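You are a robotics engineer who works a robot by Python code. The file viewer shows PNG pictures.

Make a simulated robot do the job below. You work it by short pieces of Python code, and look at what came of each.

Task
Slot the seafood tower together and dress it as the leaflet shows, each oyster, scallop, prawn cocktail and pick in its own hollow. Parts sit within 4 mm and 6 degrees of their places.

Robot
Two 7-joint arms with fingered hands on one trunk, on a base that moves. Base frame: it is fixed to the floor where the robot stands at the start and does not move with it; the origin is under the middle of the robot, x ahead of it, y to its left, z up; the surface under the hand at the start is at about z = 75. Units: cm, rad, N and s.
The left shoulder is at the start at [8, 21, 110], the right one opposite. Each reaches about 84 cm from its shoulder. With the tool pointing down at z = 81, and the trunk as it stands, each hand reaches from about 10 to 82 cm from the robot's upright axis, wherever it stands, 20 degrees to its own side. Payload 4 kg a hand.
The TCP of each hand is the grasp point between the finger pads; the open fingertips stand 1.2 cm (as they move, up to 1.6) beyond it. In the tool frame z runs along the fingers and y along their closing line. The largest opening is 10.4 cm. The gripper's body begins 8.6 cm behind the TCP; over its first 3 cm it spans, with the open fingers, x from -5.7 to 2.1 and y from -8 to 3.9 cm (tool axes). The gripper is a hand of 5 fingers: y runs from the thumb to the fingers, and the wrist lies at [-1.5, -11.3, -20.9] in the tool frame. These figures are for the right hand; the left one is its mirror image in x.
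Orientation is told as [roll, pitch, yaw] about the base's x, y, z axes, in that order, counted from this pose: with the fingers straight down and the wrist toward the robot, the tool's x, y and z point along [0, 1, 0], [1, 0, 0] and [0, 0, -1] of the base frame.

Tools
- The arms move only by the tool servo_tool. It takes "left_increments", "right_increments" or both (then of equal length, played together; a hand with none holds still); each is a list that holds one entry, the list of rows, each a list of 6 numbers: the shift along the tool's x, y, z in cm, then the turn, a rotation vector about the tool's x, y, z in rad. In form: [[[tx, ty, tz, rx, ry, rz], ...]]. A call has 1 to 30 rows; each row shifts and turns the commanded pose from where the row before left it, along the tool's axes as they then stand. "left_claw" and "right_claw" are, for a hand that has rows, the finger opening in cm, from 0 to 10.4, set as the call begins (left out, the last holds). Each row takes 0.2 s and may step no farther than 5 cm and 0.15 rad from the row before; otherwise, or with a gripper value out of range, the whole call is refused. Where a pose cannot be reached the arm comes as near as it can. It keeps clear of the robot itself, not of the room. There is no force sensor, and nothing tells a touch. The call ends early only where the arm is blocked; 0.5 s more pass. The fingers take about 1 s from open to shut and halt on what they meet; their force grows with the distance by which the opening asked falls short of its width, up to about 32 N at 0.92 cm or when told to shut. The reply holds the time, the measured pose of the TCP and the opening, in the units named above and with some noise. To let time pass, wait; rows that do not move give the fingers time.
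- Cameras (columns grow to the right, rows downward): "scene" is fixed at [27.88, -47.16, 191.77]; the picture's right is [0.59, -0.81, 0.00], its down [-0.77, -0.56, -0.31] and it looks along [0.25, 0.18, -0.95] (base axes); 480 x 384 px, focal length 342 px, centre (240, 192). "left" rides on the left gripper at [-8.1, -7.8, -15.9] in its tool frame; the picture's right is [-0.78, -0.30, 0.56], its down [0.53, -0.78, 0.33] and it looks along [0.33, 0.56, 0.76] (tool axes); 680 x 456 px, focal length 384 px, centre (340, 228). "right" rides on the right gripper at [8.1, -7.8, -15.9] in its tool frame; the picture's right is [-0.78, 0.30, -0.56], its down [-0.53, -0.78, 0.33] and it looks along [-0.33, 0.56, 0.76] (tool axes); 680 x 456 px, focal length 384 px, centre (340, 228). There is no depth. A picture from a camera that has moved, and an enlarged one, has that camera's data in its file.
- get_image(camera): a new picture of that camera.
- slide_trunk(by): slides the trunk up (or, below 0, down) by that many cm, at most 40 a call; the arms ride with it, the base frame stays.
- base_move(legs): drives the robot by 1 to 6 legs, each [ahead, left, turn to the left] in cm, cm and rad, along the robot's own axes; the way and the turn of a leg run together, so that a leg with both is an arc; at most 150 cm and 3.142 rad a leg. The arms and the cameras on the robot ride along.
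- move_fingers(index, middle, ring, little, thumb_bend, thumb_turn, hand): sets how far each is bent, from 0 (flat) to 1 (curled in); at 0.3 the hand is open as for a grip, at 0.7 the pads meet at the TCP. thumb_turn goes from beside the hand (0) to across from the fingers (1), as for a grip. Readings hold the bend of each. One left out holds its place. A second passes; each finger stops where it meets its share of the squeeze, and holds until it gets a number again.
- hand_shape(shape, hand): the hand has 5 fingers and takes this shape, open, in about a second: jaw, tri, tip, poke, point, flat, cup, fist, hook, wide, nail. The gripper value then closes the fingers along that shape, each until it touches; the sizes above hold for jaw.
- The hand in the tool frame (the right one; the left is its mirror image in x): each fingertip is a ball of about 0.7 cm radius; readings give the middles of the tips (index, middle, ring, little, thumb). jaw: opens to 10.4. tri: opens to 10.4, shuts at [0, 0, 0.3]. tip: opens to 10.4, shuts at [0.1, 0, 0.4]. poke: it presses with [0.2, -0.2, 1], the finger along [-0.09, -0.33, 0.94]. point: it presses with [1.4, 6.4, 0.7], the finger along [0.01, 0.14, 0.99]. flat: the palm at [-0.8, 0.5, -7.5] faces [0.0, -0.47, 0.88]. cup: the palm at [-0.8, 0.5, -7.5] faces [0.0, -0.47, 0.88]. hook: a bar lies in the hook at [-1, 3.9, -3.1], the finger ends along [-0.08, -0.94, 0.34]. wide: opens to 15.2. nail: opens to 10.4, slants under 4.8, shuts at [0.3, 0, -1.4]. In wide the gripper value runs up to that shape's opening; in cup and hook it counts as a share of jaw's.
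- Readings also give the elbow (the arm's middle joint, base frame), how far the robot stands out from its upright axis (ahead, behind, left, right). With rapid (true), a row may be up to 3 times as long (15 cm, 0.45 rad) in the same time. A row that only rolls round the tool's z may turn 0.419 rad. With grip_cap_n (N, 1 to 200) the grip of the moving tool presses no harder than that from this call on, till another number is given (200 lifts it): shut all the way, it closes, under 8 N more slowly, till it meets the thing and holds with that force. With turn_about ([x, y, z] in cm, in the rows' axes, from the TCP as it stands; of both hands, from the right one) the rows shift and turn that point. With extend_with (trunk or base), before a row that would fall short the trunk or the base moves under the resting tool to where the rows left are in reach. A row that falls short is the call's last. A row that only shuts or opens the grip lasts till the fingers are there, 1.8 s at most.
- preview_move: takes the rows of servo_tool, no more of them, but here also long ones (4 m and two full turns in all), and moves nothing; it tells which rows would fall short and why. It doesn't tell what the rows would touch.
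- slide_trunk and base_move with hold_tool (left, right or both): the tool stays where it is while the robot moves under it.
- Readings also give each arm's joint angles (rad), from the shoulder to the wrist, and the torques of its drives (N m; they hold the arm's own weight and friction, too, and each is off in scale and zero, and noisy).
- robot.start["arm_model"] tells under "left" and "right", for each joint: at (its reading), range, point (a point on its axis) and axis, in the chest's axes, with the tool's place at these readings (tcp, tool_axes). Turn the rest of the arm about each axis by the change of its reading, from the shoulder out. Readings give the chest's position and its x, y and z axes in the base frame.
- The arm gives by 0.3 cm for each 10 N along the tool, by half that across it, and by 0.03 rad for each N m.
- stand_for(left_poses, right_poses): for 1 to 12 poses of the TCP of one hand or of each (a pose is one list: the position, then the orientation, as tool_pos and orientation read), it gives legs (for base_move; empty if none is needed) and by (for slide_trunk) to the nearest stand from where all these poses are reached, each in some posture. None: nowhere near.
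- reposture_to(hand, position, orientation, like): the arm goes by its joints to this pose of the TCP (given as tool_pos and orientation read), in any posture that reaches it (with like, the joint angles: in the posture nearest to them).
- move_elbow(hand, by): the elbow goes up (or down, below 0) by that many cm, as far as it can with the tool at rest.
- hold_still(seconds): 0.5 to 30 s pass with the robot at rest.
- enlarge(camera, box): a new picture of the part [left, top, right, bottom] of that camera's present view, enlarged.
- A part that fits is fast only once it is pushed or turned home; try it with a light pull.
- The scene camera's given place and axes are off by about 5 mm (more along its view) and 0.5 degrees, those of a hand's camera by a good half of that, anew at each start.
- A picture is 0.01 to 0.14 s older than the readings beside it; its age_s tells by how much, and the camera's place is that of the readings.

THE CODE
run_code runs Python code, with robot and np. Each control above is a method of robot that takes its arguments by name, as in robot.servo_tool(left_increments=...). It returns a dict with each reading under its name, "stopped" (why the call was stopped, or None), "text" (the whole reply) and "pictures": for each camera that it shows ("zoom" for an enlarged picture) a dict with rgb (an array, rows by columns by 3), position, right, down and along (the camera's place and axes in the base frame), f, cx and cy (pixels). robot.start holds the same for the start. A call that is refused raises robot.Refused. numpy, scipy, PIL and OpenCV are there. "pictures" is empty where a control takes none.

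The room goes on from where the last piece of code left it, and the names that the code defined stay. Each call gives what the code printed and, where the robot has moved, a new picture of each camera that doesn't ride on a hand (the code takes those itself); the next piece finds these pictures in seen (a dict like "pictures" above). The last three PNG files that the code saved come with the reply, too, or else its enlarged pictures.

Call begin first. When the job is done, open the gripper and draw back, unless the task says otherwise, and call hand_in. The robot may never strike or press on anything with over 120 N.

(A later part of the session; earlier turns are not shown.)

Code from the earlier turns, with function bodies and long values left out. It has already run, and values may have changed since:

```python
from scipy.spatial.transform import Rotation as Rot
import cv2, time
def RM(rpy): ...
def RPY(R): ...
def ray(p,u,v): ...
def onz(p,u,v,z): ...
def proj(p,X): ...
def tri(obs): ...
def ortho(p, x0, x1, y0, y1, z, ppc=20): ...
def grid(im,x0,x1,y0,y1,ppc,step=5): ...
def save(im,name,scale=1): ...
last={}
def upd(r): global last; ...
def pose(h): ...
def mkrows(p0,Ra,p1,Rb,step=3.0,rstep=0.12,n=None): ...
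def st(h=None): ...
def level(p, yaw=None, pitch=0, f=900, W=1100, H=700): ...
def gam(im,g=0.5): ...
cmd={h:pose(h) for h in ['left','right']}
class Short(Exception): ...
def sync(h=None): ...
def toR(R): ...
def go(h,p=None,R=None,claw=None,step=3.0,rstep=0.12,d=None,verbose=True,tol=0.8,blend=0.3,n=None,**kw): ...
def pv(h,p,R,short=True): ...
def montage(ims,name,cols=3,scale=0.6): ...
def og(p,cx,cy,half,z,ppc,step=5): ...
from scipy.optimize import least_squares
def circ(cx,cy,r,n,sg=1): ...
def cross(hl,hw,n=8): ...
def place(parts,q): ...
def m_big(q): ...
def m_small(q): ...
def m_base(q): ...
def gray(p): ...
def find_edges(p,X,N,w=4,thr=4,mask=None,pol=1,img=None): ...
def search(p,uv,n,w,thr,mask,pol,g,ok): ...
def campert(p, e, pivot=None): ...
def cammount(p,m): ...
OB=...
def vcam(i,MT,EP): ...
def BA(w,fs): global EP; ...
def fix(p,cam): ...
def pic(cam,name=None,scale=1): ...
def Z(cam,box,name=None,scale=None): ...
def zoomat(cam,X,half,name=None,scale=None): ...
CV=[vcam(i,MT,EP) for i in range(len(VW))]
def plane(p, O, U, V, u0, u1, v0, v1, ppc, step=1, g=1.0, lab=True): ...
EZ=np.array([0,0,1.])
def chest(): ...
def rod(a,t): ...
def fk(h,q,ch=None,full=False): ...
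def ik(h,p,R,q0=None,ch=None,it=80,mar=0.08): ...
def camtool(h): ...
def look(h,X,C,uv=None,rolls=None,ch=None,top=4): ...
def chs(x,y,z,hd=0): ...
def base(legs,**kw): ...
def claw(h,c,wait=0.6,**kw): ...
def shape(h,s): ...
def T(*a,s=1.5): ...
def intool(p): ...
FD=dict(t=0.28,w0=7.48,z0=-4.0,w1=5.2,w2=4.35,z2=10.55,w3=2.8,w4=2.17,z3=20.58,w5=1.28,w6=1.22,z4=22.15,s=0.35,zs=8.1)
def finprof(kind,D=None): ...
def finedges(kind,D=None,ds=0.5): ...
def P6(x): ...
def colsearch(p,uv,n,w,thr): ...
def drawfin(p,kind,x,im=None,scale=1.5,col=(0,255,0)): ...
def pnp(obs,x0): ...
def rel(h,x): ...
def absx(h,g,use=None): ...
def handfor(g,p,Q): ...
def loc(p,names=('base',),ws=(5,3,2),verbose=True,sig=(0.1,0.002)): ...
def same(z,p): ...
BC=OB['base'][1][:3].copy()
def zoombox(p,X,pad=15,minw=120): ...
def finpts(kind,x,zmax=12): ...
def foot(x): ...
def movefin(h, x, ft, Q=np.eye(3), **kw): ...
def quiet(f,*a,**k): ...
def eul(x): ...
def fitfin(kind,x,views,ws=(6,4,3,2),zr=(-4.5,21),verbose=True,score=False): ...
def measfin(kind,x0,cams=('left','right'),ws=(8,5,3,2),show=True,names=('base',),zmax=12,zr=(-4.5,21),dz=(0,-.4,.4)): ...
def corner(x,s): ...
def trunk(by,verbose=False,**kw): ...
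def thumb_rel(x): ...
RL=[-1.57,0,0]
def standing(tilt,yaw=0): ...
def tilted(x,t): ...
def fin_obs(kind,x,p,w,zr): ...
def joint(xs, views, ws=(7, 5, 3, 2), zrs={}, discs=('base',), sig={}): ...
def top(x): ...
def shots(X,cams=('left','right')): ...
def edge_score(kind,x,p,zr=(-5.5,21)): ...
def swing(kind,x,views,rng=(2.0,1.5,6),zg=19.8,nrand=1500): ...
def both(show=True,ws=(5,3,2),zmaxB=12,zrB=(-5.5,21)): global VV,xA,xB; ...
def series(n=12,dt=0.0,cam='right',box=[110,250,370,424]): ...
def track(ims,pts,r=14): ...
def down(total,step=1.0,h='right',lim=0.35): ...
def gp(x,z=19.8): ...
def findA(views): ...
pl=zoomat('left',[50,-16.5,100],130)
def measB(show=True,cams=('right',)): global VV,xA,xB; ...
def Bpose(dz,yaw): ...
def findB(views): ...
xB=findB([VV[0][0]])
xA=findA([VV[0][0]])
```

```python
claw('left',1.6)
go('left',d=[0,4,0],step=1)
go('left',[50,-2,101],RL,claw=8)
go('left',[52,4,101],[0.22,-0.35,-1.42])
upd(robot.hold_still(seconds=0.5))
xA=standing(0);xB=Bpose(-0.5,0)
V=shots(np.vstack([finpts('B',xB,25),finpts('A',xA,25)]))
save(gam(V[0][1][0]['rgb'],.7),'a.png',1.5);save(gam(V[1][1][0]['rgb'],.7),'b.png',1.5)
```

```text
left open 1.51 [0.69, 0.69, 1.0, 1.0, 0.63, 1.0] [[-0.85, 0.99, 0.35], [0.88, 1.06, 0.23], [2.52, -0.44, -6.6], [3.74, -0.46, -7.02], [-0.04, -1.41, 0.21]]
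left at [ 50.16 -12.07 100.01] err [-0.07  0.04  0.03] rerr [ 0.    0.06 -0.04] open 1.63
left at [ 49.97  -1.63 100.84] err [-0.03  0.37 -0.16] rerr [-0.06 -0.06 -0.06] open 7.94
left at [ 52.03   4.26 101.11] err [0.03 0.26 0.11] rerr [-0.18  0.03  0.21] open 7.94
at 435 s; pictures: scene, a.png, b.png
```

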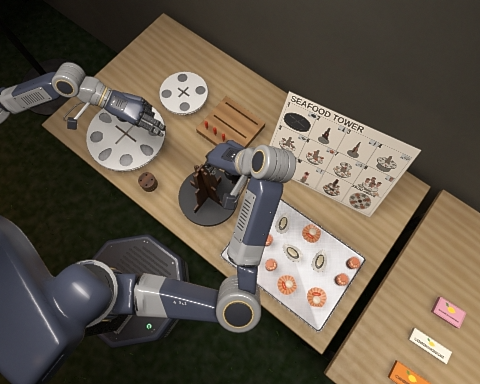

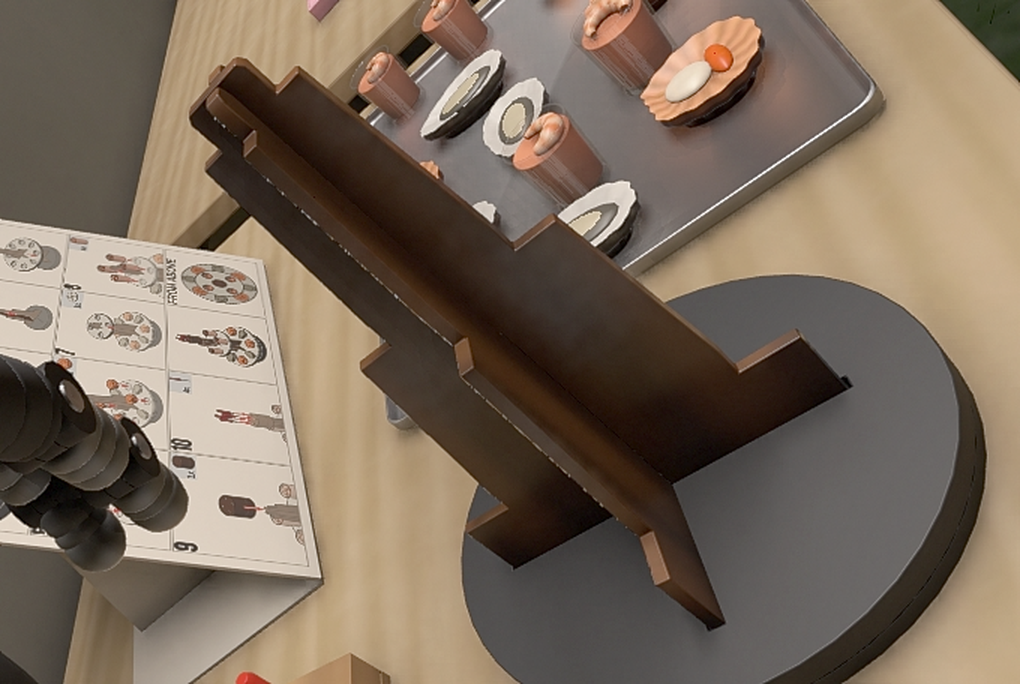

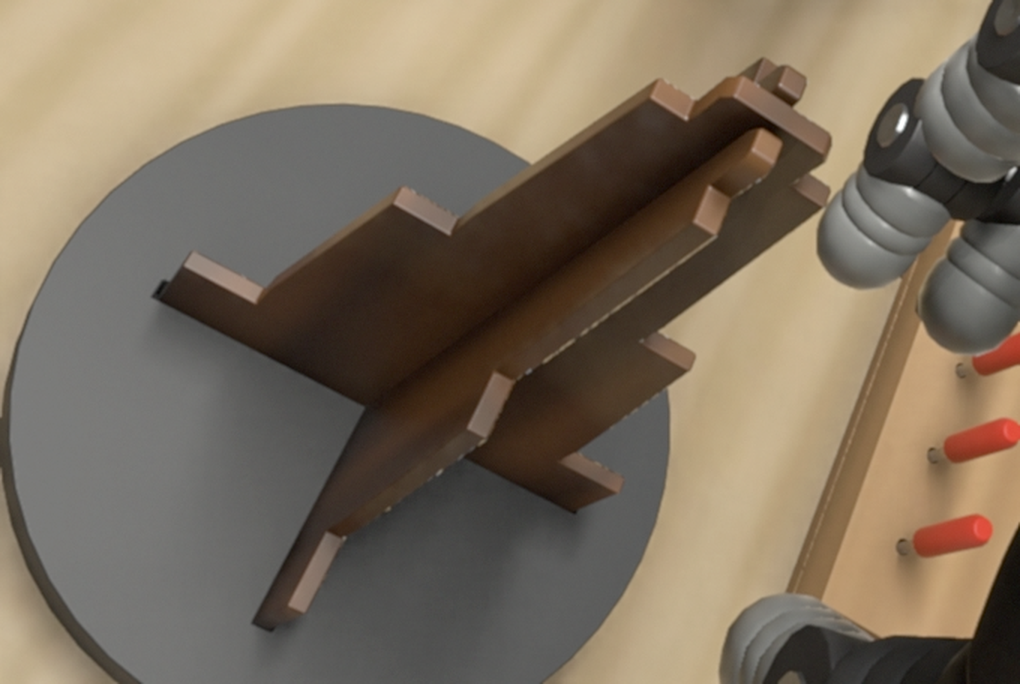

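```python
xA=standing(0);xB=Bpose(-1.5,0)
xs,VV=joint({'A':xA,'B':xB},V,ws=(7,5,3,2),zrs={'A':(-3,22.5),'B':(-3,22.5)})
xA,xB=xs['A'],xs['B']; print(foot(xA)-BC,eul(xA),top(xA)); print(foot(xB)-BC,eul(xB),top(xB))
for z,nm in zip(VV,['a.png','b.png']): save(drawfin(z[0],'A',xA,drawfin(z[0],'B',xB),col=(255,255,0)),nm)
```

```text
inl ['74/78', '76/104', '124/174', '88/120', '83/128', '172/195'] cam [[-0.02, 0.04, -0.12, 0.07, 0.06, 0.27], [-0.05, 0.13, 0.0, 0.06, -0.05, -0.26]]
[ 0.09  0.87 -1.46] [ 1.26 -0.12  3.36] [ 50.18 -16.22 103.07]
[ 0.08  0.13 -1.66] [-0.11  0.04 89.69] [ 50.14 -16.34 102.88]
at 435 s; pictures: a.png, b.png
```

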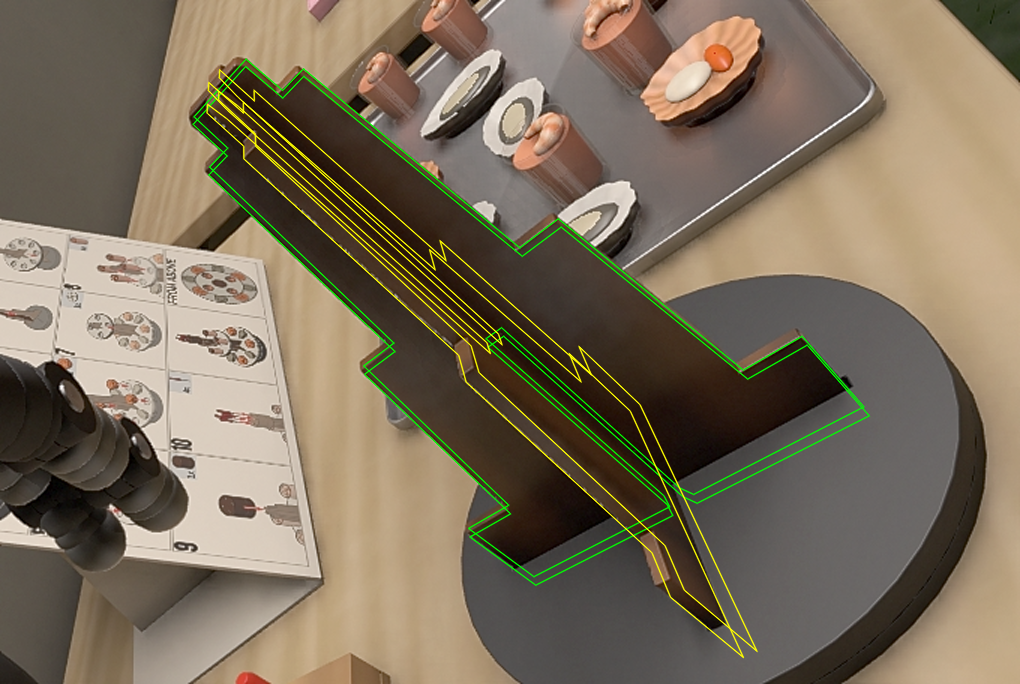

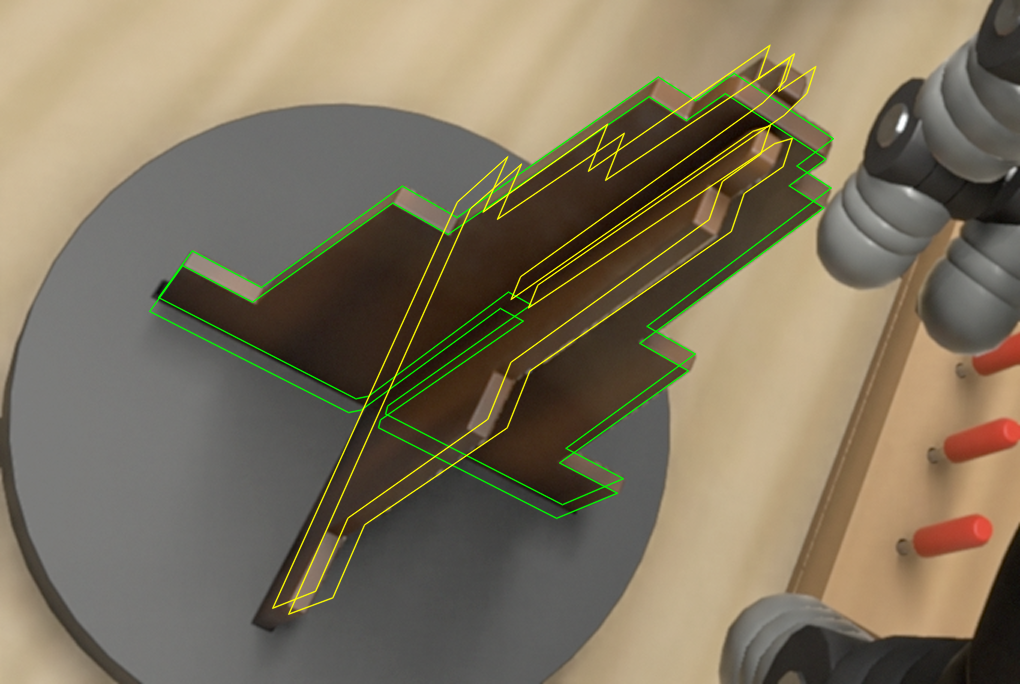

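```python
zl=V[0][1][0];zr=V[1][1][0]
T((zl,801,337),(zr,192,251));T((zl,556,220),(zr,402,186));T((zl,302,72),(zr,659,79))
T((zl,469,534),(zr,622,480)); T((zl,362,371),(zr,696,355))
print(onz(zl,670/1.5,579/1.5,80.95),onz(zl,657/1.5,587/1.5,80.95),onz(zr,291/1.5,608/1.5,80.95),onz(zr,305/1.5,613/1.5,80.95))
xA=standing(0);xB=Bpose(-1.5,0)
for z,nm in zip([zl,zr],['a.png','b.png']): save(drawfin(z,'A',xA,drawfin(z,'B',xB),col=(255,255,0)),nm)
```

```text
[ 42.68 -16.38  81.11] [0. 0.]
[ 45.75 -16.38  91.62] [0.01 0.01]
[ 47.93 -16.38 101.54] [0.01 0.01]
[ 57.56 -16.38  80.98] [0.03 0.03]
[ 54.48 -16.35  91.56] [0.02 0.02]
[49.92 -9.29 80.95] [50.45 -9.22 80.95] [ 49.96 -24.05  80.95] [ 50.37 -24.02  80.95]
at 435 s; pictures: a.png, b.png
```

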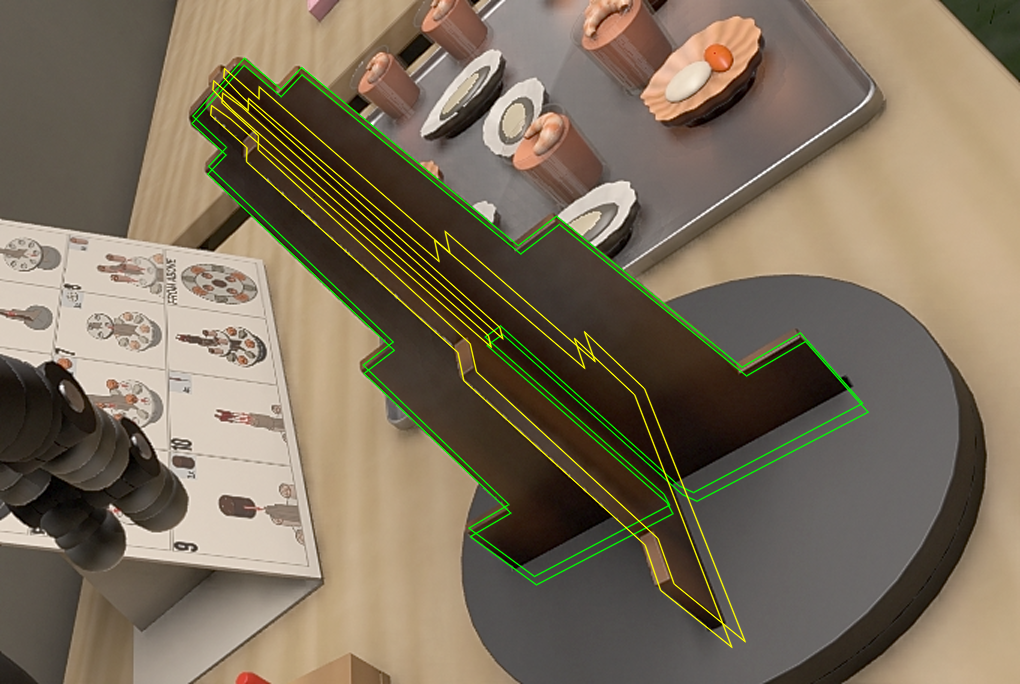

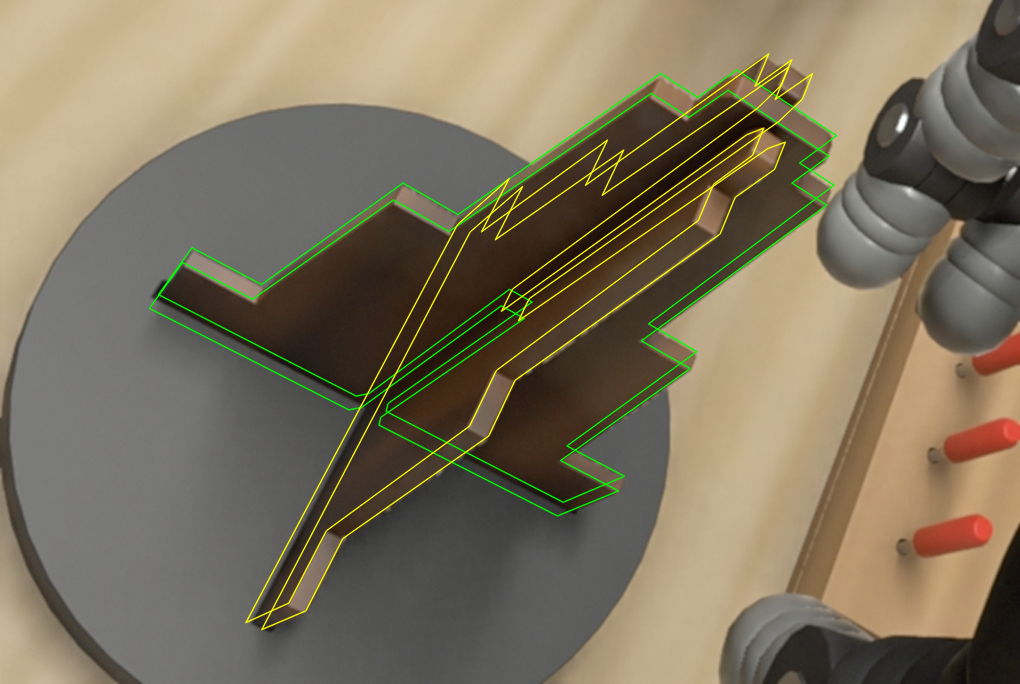

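```python
def rimpose(h,c,Rc,a,zt,roll,ang=0.0,zoff=0.35):
    # tips (balls at tool (0,+-a,zoff)) on a circle of radius Rc round c; hand leaning outward by roll
    s=1 if h=='left' else -1
    R=rod(EZ,ang)@RM([-s*roll,0,0])
    mid=np.array([c[0],c[1],zt])+rod(EZ,ang)@np.array([0,s*np.sqrt(Rc**2-a**2),0])
    return mid-R@[0,0,zoff],R
PB=OB['big'][1]
for bx,bz in [(0,110),(3,105),(-4,105),(0,100),(0,116)]:
    print('stand',bx,bz)
    for h in ['left','right']:
        p,R=rimpose(h,PB,15.45,5.85,75.95,0.52,0.0)
        q,e,m,pts=ik(h,p,R,ch=chs(bx,23.4,bz)); print('  ',h,p,RPY(R),'e %.3f m %.2f'%(e,m),q,pts[3],pts[5])
montage([og(CV[i],42.3,3.1,5,79.7,50,1) for i in [0,9,11,17]],'a.png',2,1)
```

```text
stand 0 110
   left [51.55 37.85 76.25] [-0.52  0.    0.  ] e 0.000 m 0.61 [ 1.14  0.66 -1.41  1.7   0.83 -0.98  0.54] [13.82 61.8  86.06] [40.21 49.55 93.66]
   right [51.55  8.9  76.25] [0.52 0.   0.  ] e 0.000 m 0.59 [ 0.96  0.4  -1.01  1.7   0.7  -1.17  0.3 ] [12.82 -7.21 82.05] [40.21 -2.81 93.67]
stand 3 105
   left [51.55 37.85 76.25] [-0.52  0.    0.  ] e 0.000 m 0.65 [ 1.22  0.78 -1.47  1.9   0.87 -1.06  0.7 ] [16.44 64.96 83.58] [40.21 49.55 93.66]
   right [51.55  8.9  76.25] [0.52 0.   0.  ] e 0.000 m 0.64 [ 1.09  0.49 -1.14  1.89  0.75 -1.29  0.45] [ 15.49 -10.08  78.17] [40.21 -2.81 93.67]
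stand -4 105
   left [51.55 37.85 76.25] [-0.52  0.    0.  ] e 0.000 m 0.53 [ 0.98  0.91 -1.36  1.63  0.98 -0.97  0.67] [15.54 65.11 86.34] [40.21 49.55 93.66]
   right [51.55  8.9  76.25] [0.52 0.   0.  ] e 0.000 m 0.58 [ 0.87  0.7  -1.06  1.62  0.85 -1.15  0.5 ] [ 14.58 -12.75  81.48] [40.21 -2.81 93.67]
stand 0 100
   left [51.55 37.85 76.25] [-0.52  0.    0.  ] e 0.000 m 0.58 [ 1.07  1.02 -1.39  1.84  1.02 -1.06  0.82] [18.37 67.84 84.05] [40.21 49.55 93.66]
   right [51.55  8.9  76.25] [0.52 0.   0.  ] e 0.000 m 0.61 [ 1.02  0.83 -1.2   1.83  0.94 -1.22  0.69] [ 17.81 -16.92  79.41] [40.21 -2.81 93.67]
stand 0 116
   left [51.55 37.85 76.25] [-0.52  0.    0.  ] e 0.000 m 0.62 [ 1.16  0.48 -1.39  1.57  0.78 -0.9   0.34] [11.64 57.84 89.26] [40.2  49.55 93.66]
   right [51.55  8.9  76.25] [0.52 0.   0.  ] e 0.000 m 0.53 [ 0.91  0.27 -0.92  1.57  0.67 -1.06  0.12] [10.94 -3.88 86.85] [40.21 -2.81 93.66]
at 435 s; pictures: a.png
```

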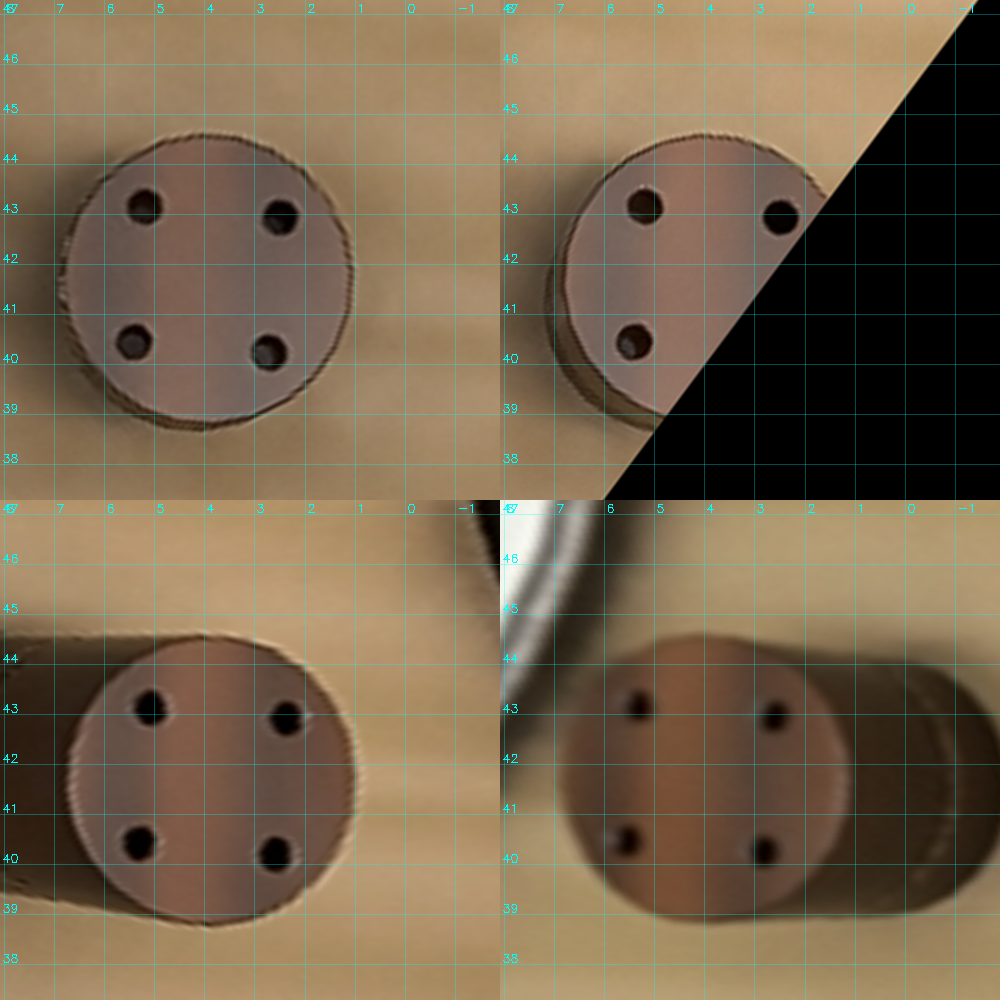

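```python
go('right',[50,-25,113])
go('right',[48,-20,113],[0.3,0,0.1],claw=10.4)
go('left',[48,20,106],[-0.3,0,0],claw=10.4)
shape('right','tip');shape('left','tip')
bx,by,bh=last['robot x, y, heading']
base([[-2-bx,23.4-by,-bh]])
st(); print(last['trunk travel left (down, up)'])
TT=np.array([BC[0],BC[1],103.05])
Stop=zoomat('scene',TT,40,'a.png')
print(proj(Stop,TT)*2)
```

```text
right at [ 49.96 -24.98 113.02] err [-0.04  0.02  0.02] rerr [0.03 0.06 0.11] open 4.07
right at [ 47.95 -19.95 113.05] err [-0.05  0.05  0.05] rerr [ 0.07 -0.11 -0.4 ] open 9.75
left at [ 48.1   20.16 105.94] err [ 0.1   0.16 -0.06] rerr [ 0.   -0.06  0.17] open 9.71
base [-1.67, 23.19, 0.007] [-1.75, 23.24, 114.85]
left pos [42.78, 43.75, 105.87] rpy [-0.301, -0.001, 0.011] open 9.14 q [1.265, 1.667, -1.171, 2.03, 1.536, -1.243, 0.934] elb [12.89, 73.49, 116.67]
right pos [43.13, 3.74, 113.15] rpy [0.3, -0.005, 0.105] open 9.23 q [1.234, 1.792, -1.009, 1.868, 1.77, -1.34, 0.771] elb [14.53, -26.24, 120.46]
[-52.3, 31.7]
[476.95 385.57]
at 448 s; pictures: scene, a.png
```

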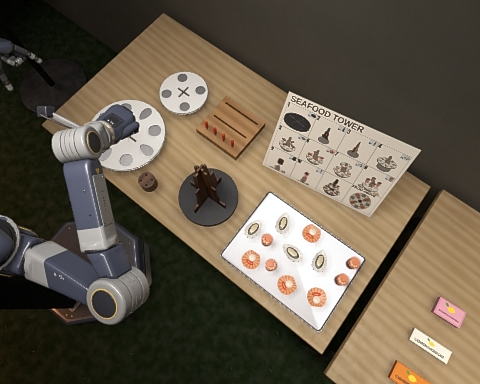

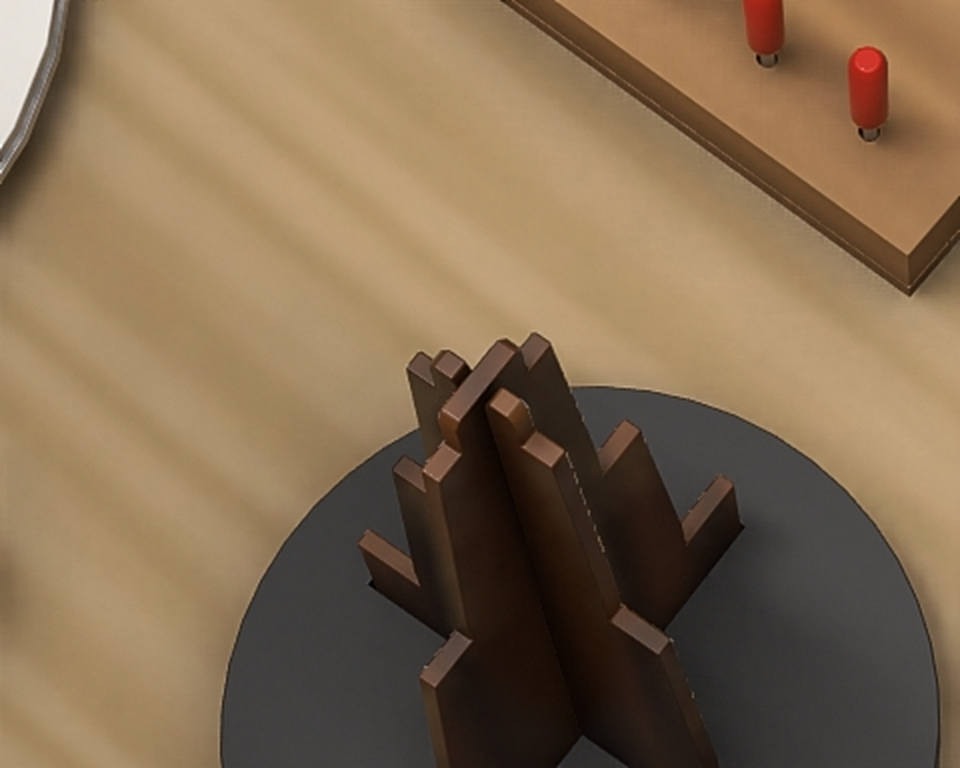

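```python
TTs=onz(Stop,478/2,381.5/2,103.05); print(TTs)
def go2(tg,step=2.0,rstep=0.1,n=None,verbose=True,tol=0.9,claws={},blend=0.0,**kw):
    hs=list(tg)
    if n is None: n=max(len(mkrows(*cmd[h],tg[h][0],toR(tg[h][1]),step,rstep)) for h in hs)
    rows={h:mkrows(*cmd[h],tg[h][0],toR(tg[h][1]),n=n) for h in hs}
    for i in range(0,n,30):
        a={h+'_increments':[rows[h][i:i+30]] for h in hs}; a.update({h+'_claw':c for h,c in claws.items()})
        r=upd(robot.servo_tool(**a,**kw))
        if r['stopped'] or 'short' in r['text']: break
    bad=False
    for h in hs:
        p,R=np.array(tg[h][0],float),toR(tg[h][1]); e=pose(h)[0]-p; er=Rot.from_matrix(pose(h)[1]@R.T).as_rotvec()
        if verbose: print(h,'at',pose(h)[0],'err',e,'rerr',np.degrees(er))
        bad|=np.linalg.norm(e)>tol or np.linalg.norm(er)>0.06
        cmd[h]=(p+blend*e,Rot.from_rotvec(blend*er).as_matrix()@R)
    if bad or r['stopped']: sync(); print(r['text']); raise Short('go2')
    return r
def tips(h,idx=(0,4)):
    t,R=pose(h); return np.array(last[h+'_fingertips'])[list(idx)]@R.T+t
HH=['left','right']
for h in HH: print(last[h+'_fingertips'])
ANG=0.08;ROLL=0.52
tg={h:rimpose(h,PB,16.6,5.3,95,ROLL,ANG) for h in HH}
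if all([pv(h,*tg[h]) for h in HH]): go2(tg,step=2.5,blend=.3)
tg={h:rimpose(h,PB,16.6,5.3,83,ROLL,ANG) for h in HH}
if all([pv(h,*tg[h]) for h in HH]): go2(tg,blend=.3)
st()
pic('left','a.png',1.5);pic('right','b.png',1.5);
```

```text
[ 50.21 -16.44 103.05]
[[0.02, 5.92, 0.15], [0.83, -0.32, -4.67], [2.48, -0.76, -5.59], [3.58, -0.74, -6.28], [-0.06, -6.03, 0.02]]
[[-0.01, 5.81, 0.25], [-0.96, -0.38, -4.66], [-2.52, -0.63, -5.56], [-3.55, -0.77, -6.19], [0.02, -5.87, 0.17]]
left at [50.43 39.1  95.48] err [ 0.15 -0.13  0.18] rerr [ 0.11  0.01 -0.06]
right at [53.08  7.28 95.37] err [ 0.26 -0.24  0.07] rerr [-0.06 -0.   -0.06]
left at [50.47 39.28 83.17] err [ 0.19  0.05 -0.13] rerr [ 0.05  0.06 -0.11]
right at [52.95  7.37 83.25] err [ 0.13 -0.15 -0.05] rerr [-0.06 -0.   -0.06]
left pos [50.47, 39.28, 83.17] rpy [-0.519, 0.001, 0.078] open 9.14 q [1.138, 1.084, -1.74, 1.726, 0.906, -0.702, 0.976] elb [15.1, 69.38, 102.08]
right pos [52.95, 7.37, 83.25] rpy [0.519, 0.0, 0.079] open 9.23 q [1.07, 1.107, -1.662, 1.564, 1.237, -0.688, 0.572] elb [17.44, -22.21, 102.56]
at 457 s; pictures: scene, a.png, b.png
```

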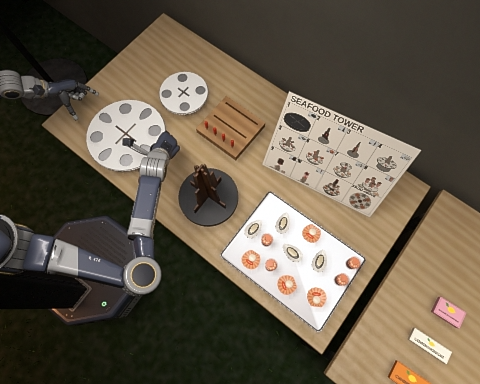

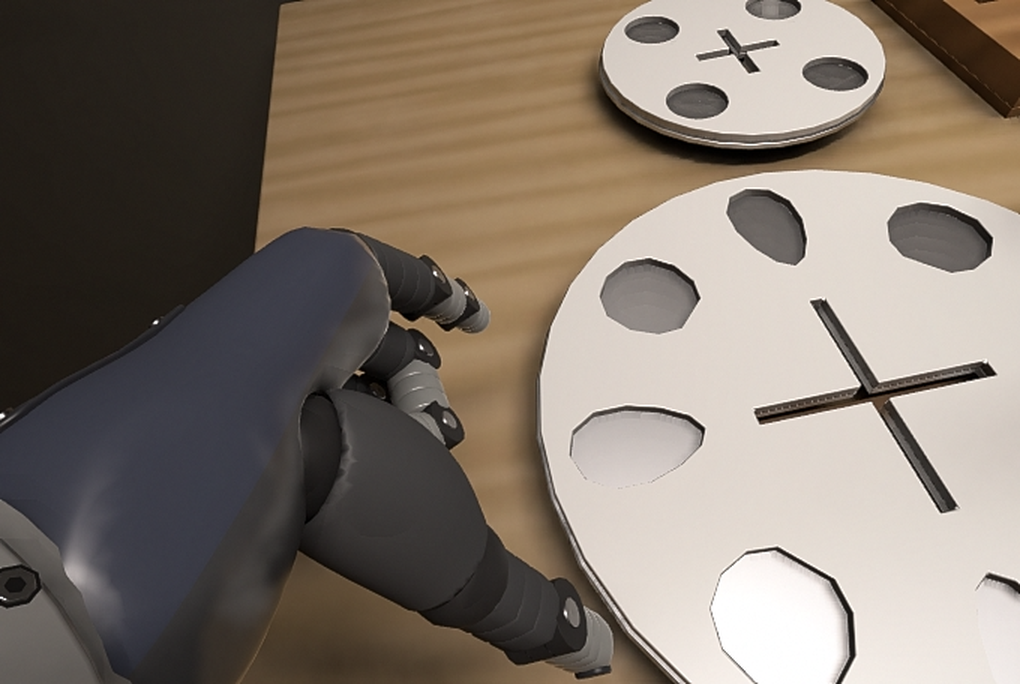

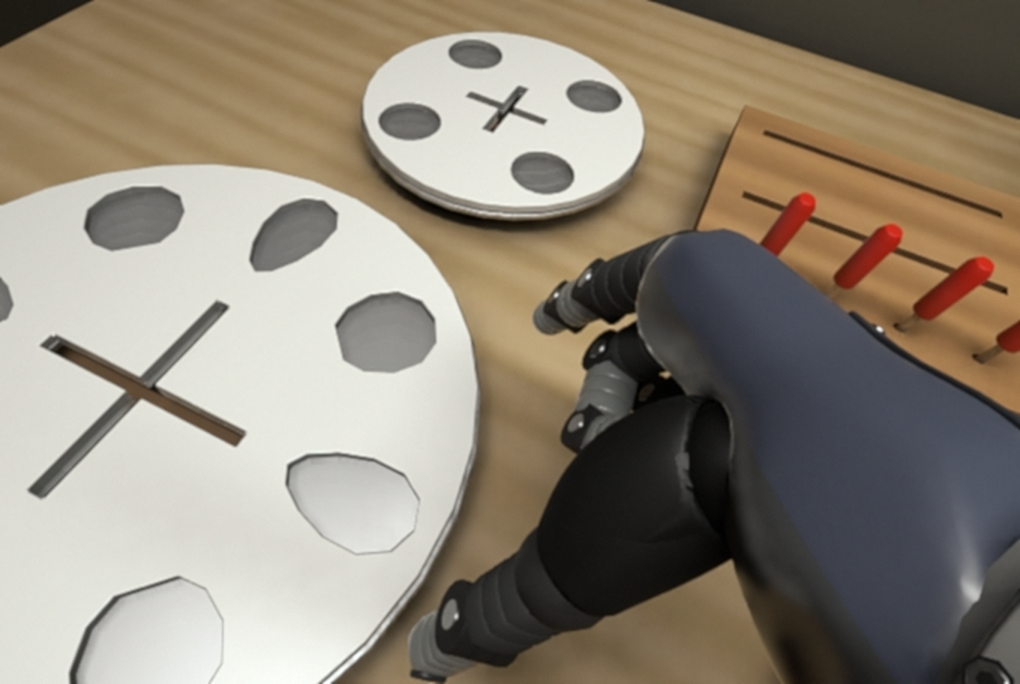

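```python
tg={h:rimpose(h,PB,16.4,5.9,78,ROLL,ANG,0.17) for h in HH}; go2(tg,step=1.5,blend=.3)
tg={h:rimpose(h,PB,16.4,5.9,76.0,ROLL,ANG,0.17) for h in HH}; go2(tg,step=0.7)
upd(robot.hold_still(seconds=0.5))
for h in HH:
    t=tips(h); print(h,t,np.linalg.norm(t[:,:2]-PB[:2],axis=1))
pl=loc(pic('left','a.png',1.5),('big',));pr=loc(pic('right','b.png',1.5),('big',))
Z('scene',[75,90,185,200],'c.png')
tq0={h:np.array(last[h+'_joint torques']) for h in HH}; print(tq0)
```

```text
left at [50.43 38.66 78.22] err [ 0.11 -0.05  0.07] rerr [ 0.06  0.   -0.06]
right at [52.82  8.11 78.15] err [0.04 0.07 0.  ] rerr [-0.06 -0.   -0.06]
left at [50.28 38.83 76.08] err [-0.04  0.12 -0.07] rerr [ 0.06  0.   -0.06]
right at [52.82  7.92 76.11] err [ 0.04 -0.12 -0.04] rerr [-0.06 -0.   -0.06]
left [[56.21 39.21 75.89]
 [44.29 38.24 76.04]] [16.51 16.54]
right [[58.59  8.48 76.08]
 [46.95  7.56 75.98]] [16.47 16.47]
loc left [ 0.1  -0.03  0.04  0.08 -0.05 -0.04] 135 0.21
loc right [-0.03 -0.02 -0.02 -0.03  0.01  0.03] 132 0.32
{'left': array([-2.53,  9.53,  3.26,  3.17, -0.18,  1.09, -0.26]), 'right': array([ 1.06,  9.96,  4.92,  4.3 ,  0.  ,  1.03, -0.1 ])}
at 464 s; pictures: scene, a.png, b.png, c.png
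```

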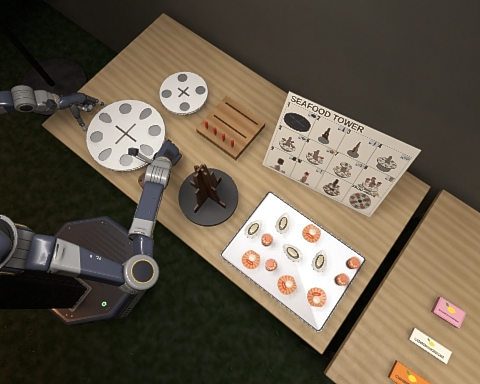

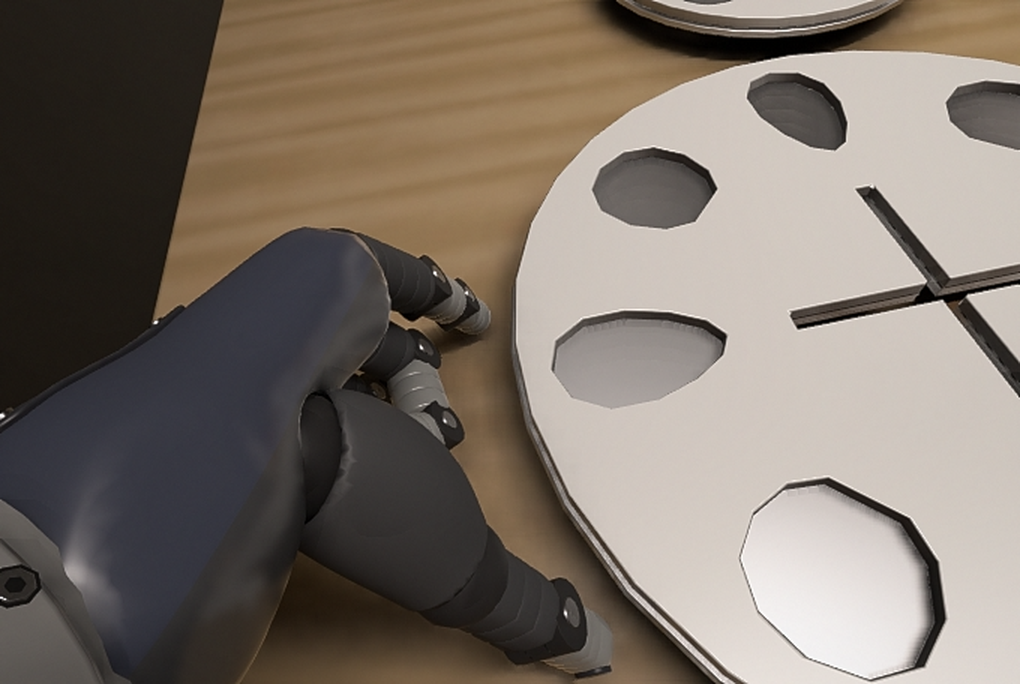

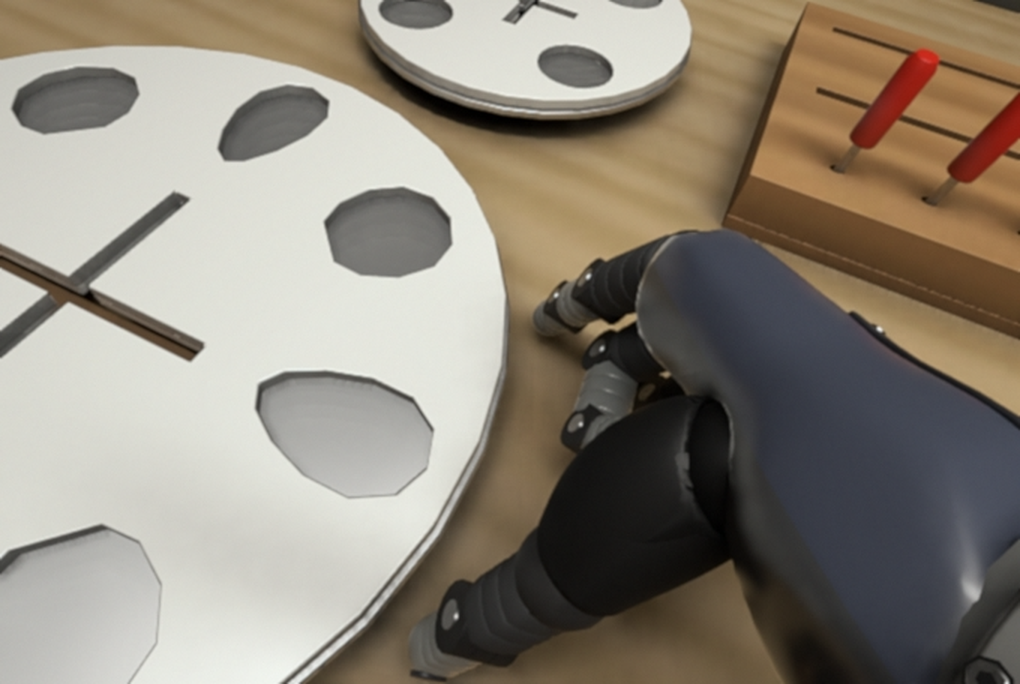

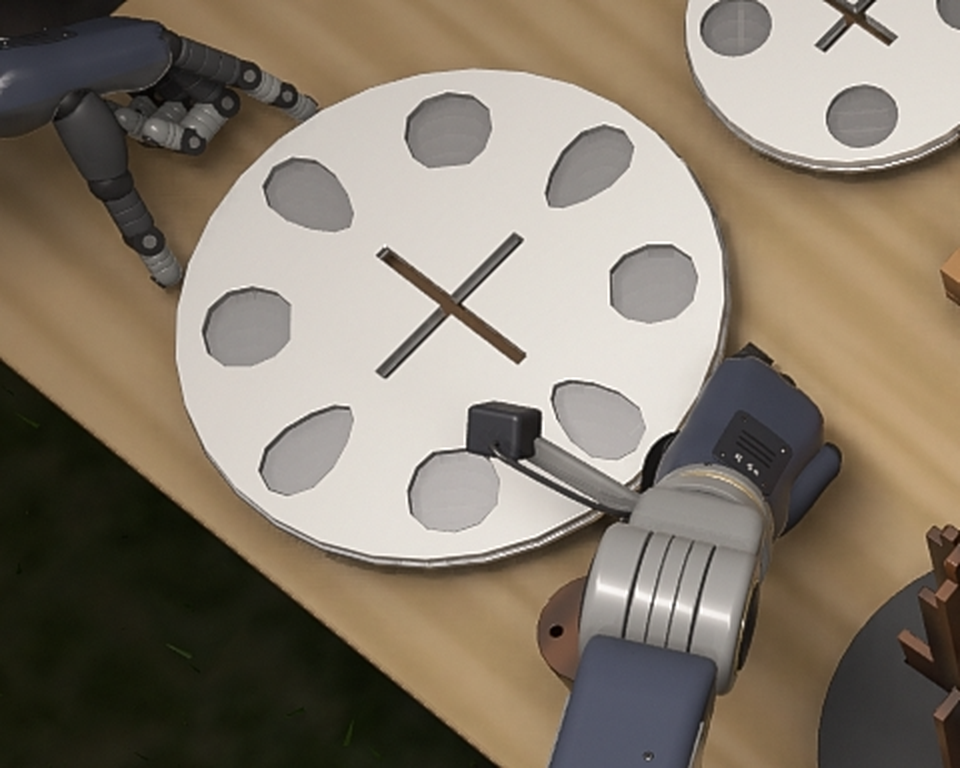

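```python
def rimgo(c,Rc,zt,n=3,a=5.9,roll=None,ang=None):
    tg={h:rimpose(h,c,Rc,a,zt,ROLL if roll is None else roll,ANG if ang is None else ang,0.17) for h in HH}; go2(tg,n=n,verbose=False); upd(robot.hold_still(seconds=0.5))
    for h in HH:
        t=tips(h); f=np.array(last[h+'_fingertips'])[[0,4]]
        print(Rc,h,'err',pose(h)[0]-cmd[h][0],'tips',f.ravel(),'r',np.linalg.norm(t[:,:2]-c[:2],axis=1),'z',t[:,2],'dtq',np.array(last[h+'_joint torques'])-tq0[h])
for Rc in [15.7,15.4,15.15,14.9]: rimgo(PB,Rc,75.85)
pl=pic('left','a.png',1.5);pr=pic('right','b.png',1.5)
Z('scene',[75,90,185,200],'c.png');
```

```text
15.7 left err [ 0.13 -0.07  0.18] tips [ 0.02  5.92  0.15 -0.06 -6.03  0.02] r [15.71 15.64] z [76.04 76.19] dtq [-0.06  0.43  0.1   0.29 -0.01 -0.03 -0.02]
15.7 right err [ 0.08 -0.04  0.1 ] tips [ 0.07  5.81  0.09  0.02 -5.87  0.17] r [15.73 15.67] z [76.06 75.96] dtq [ 0.01 -0.03 -0.12  0.09 -0.02  0.04  0.  ]
15.4 left err [0.12 0.06 0.18] tips [ 0.02  5.92  0.15 -0.03 -5.9   0.14] r [15.52 15.39] z [76.04 76.07] dtq [ 0.1  -0.37  0.14  0.62  0.03  0.33  0.07]
15.4 right err [-0.02  0.12 -0.08] tips [ 0.07  5.81  0.09  0.02 -5.87  0.17] r [15.24 15.26] z [75.88 75.78] dtq [-0.19 -0.22 -0.02  0.23  0.03  0.08  0.02]
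15.15 left err [0.12 0.26 0.16] tips [-0.06  5.81  0.2  -0.01 -5.81  0.17] r [15.32 15.3 ] z [76.03 76.01] dtq [-1.38 -0.34  0.29  2.09  0.57  0.7   0.22]
15.15 right err [ 0.01 -0.11  0.09] tips [ 0.02  5.78  0.19  0.04 -5.96  0.08] r [15.2  15.27] z [75.93 76.05] dtq [-1.56 -1.46 -0.04  1.81  0.48  0.34  0.13]
14.9 left err [0.17 0.58 0.09] tips [-0.01  5.16  0.39  0.1  -5.78  0.06] r [15.15 15.4 ] z [75.78 75.97] dtq [-3.61 -1.96 -0.58  3.23  1.    1.05  0.2 ]
14.9 right err [ 0.2  -0.47 -0.04] tips [-0.01  5.1   0.34  0.01 -5.67  0.18] r [15.08 15.15] z [75.69 75.77] dtq [-3.9  -4.06 -1.6   3.78  1.11  0.23  0.21]
at 475 s; pictures: scene, a.png, b.png, c.png
```

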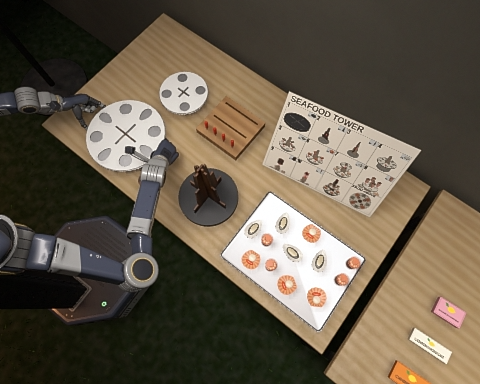

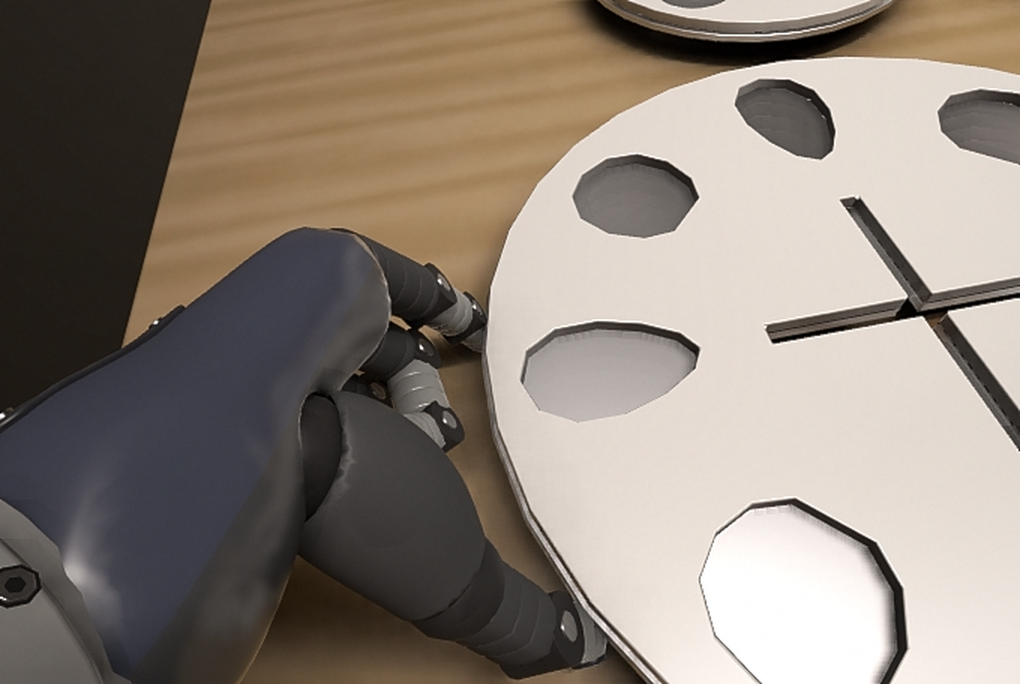

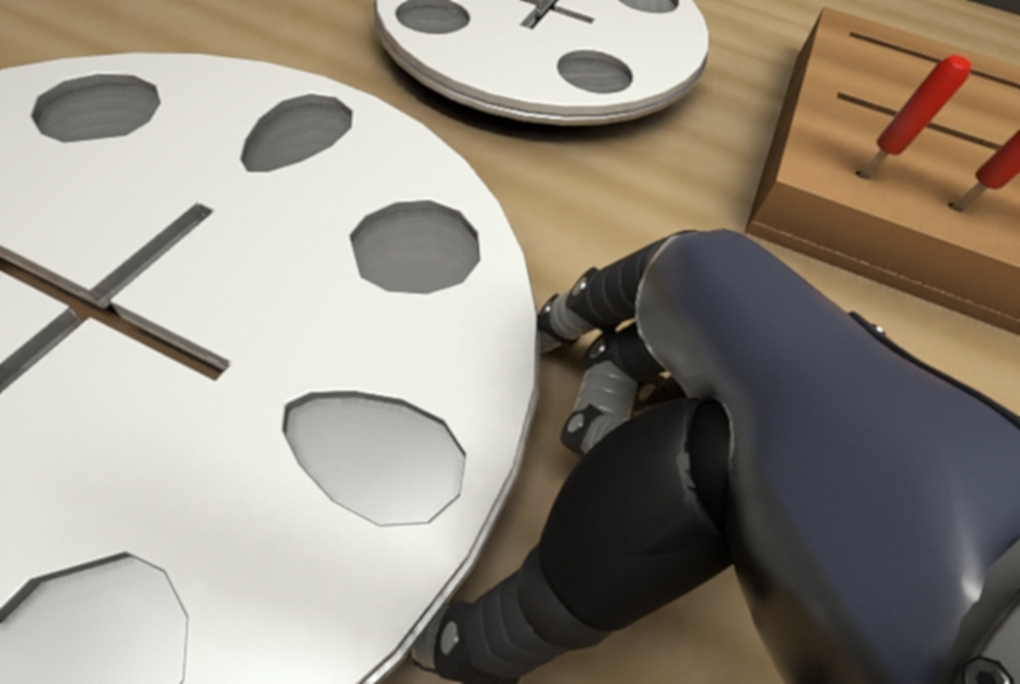

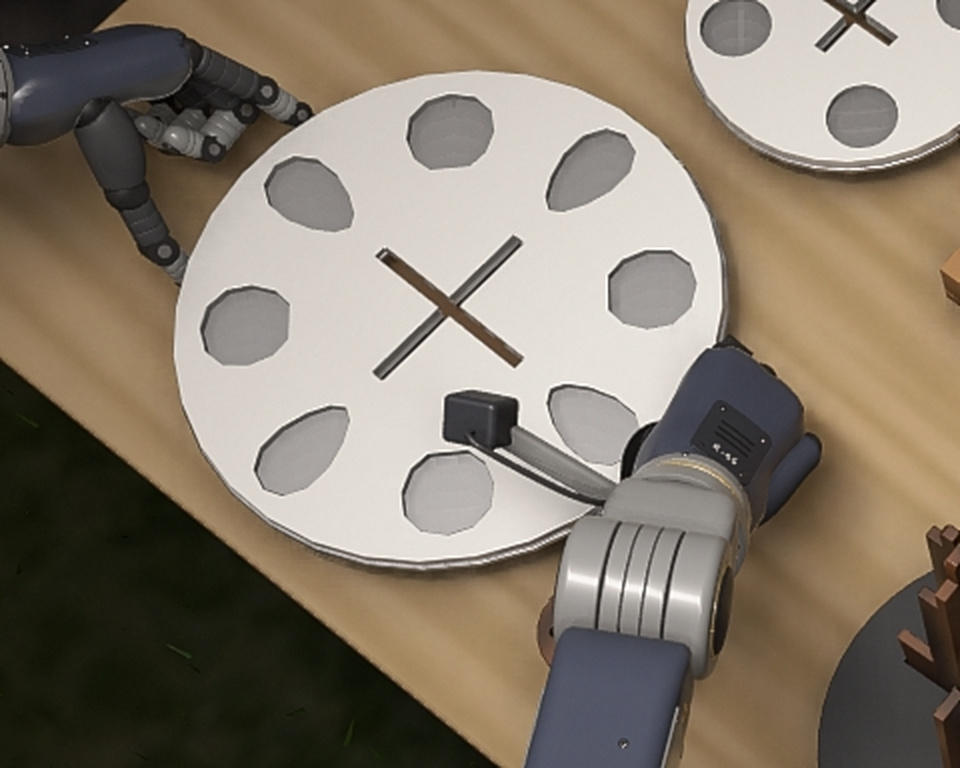

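```python
def plate_local(nm):
    q=OB[nm][1].copy(); q[:4]=0; return OB[nm][0](q)
def find_edges3(p,X,N,T_,w,thr):
    uv=proj(p,X); t=proj(p,X+0.01*T_)-uv; n=np.stack([t[:,1],-t[:,0]],1); n/=np.linalg.norm(n,axis=1)[:,None]
    n*=np.sign(((proj(p,X+0.01*N)-uv)*n).sum(1))[:,None]
    return search(p,uv,n,w,thr,None,1,gray(p),(X-p['position'])@p['along']>3)
def fitplate(nm,x,views,ws=(12,8,5,3,2),discs=(),verbose=True,camsig=(0.1,0.002)):
    X0,N0=plate_local(nm); T0=np.cross(N0,EZ); x=np.concatenate([x[:6]]+[np.zeros(6)]*len(views)); x0=x.copy()
    sg=np.concatenate([[2,2,2,.1,.1,.1]]+[np.repeat(camsig if v['cam']!='scene' else (0.01,0.0001),3) for v in views])
    cam=lambda x,i: campert(views[i],x[6+6*i:12+6*i],views[i]['tcp'][0] if 'tcp' in views[i] else None)
    for v in views: gray(v)
    for w in ws:
        t,Q=P6(x); obs=[]
        for i,v in enumerate(views):
            q=cam(x,i); ok,E,n=find_edges3(q,X0@Q.T+t,N0@Q.T,T0@Q.T,w,8); obs.append((i,True,X0[ok],E[ok],n[ok]))
            for d in discs:
                X,N=OB[d][0](OB[d][1]); ok,E,n=find_edges(q,X,N,min(w,4),4 if d=='base' else 10); obs.append((i,False,X[ok],E[ok],n[ok]))
        fs=max(0.45,w/5)
        def res(x,raw=False):
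            t,Q=P6(x); R=[((proj(cam(x,i),X@Q.T+t if m else X)-E)*n).sum(1) for i,m,X,E,n in obs]
            if raw: return R
            r=np.concatenate(R); return np.r_[np.sign(r)*fs*np.sqrt(np.log1p((r/fs)**2))/0.8,(x-x0)/sg]
        x=least_squares(res,x,x_scale=sg,max_nfev=15).x
    if verbose: print(nm,x[:3],'rot',eul(x),['%d/%d'%((np.abs(r)<0.8).sum(),len(r)) for r in res(x,True)],(x[6:].reshape(-1,6)*[1,1,1,57,57,57]).round(2).tolist())
    return x[:6],[cam(x,i) for i in range(len(views))]
def drawplate(p,nm,x,scale=1.5,im=None):
    if im is None: im=cv2.resize(p['rgb'],None,fx=scale,fy=scale,interpolation=cv2.INTER_CUBIC)
    t,Q=P6(x); X=plate_local(nm)[0]@Q.T+t; X=X[(X-p['position'])@p['along']>2]
    for u,v in proj(p,X)*scale: cv2.circle(im,(int(u*16-8),int(v*16-8)),24,(255,0,0),-1,cv2.LINE_AA,4)
    return im
def state():
    for h in HH:
        f=np.array(last[h+'_fingertips'])[[0,4]]
        print(' ',h,'err',pose(h)[0]-cmd[h][0],'tips',f.ravel(),'dtq',np.array(last[h+'_joint torques'])-tq0[h])
def tiprel(x):
    t,Q=P6(x); L=np.vstack([(tips(h)-t)@Q for h in HH]); print('  tips r',np.linalg.norm(L[:,:2],axis=1),'z',L[:,2])
xP=np.r_[PB[:3],0,0,PB[3]]
xP,vv=fitplate('big',xP,[pl,pr],discs=('small',)); tiprel(xP)
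trunk(1.0); upd(robot.hold_still(seconds=1)); state()
xP,vv=fitplate('big',xP+[0,0,.7,0,0,0],[pic('left'),pic('right')],discs=('small',)); tiprel(xP)
save(drawplate(vv[0],'big',xP),'a.png');save(drawplate(vv[1],'big',xP),'b.png')
```

```text
big [51.43 23.35 77.41] rot [-0.04  0.02 -3.54] ['119/137', '12/12', '113/136', '74/74'] [[0.08, 0.06, -0.03, 0.04, -0.02, 0.04], [-0.13, 0.0, -0.04, -0.03, 0.07, 0.03]]
  tips r [15.2  15.37 15.11 15.09] z [-1.62 -1.44 -1.73 -1.65]
  left err [ 0.03  0.51 -0.25] tips [-0.07  5.08  0.44  0.18 -5.66  0.18] dtq [-3.45 -2.17  0.83  4.99  0.88  1.86  0.25]
  right err [ 0.12 -0.4  -0.29] tips [ 0.14  5.2   0.38  0.01 -5.67  0.18] dtq [-4.35 -2.46  0.24  4.97  1.42  1.05  0.21]
big [51.43 23.38 78.03] rot [ 0.16  0.12 -3.64] ['118/138', '19/20', '109/138', '89/90'] [[0.04, -0.01, -0.03, 0.03, 0.01, 0.03], [-0.12, -0.03, -0.02, -0.0, 0.07, -0.02]]
  tips r [14.98 15.3  14.95 15.06] z [-1.69 -1.56 -1.53 -1.45]
at 480 s; pictures: scene, a.png, b.png
```

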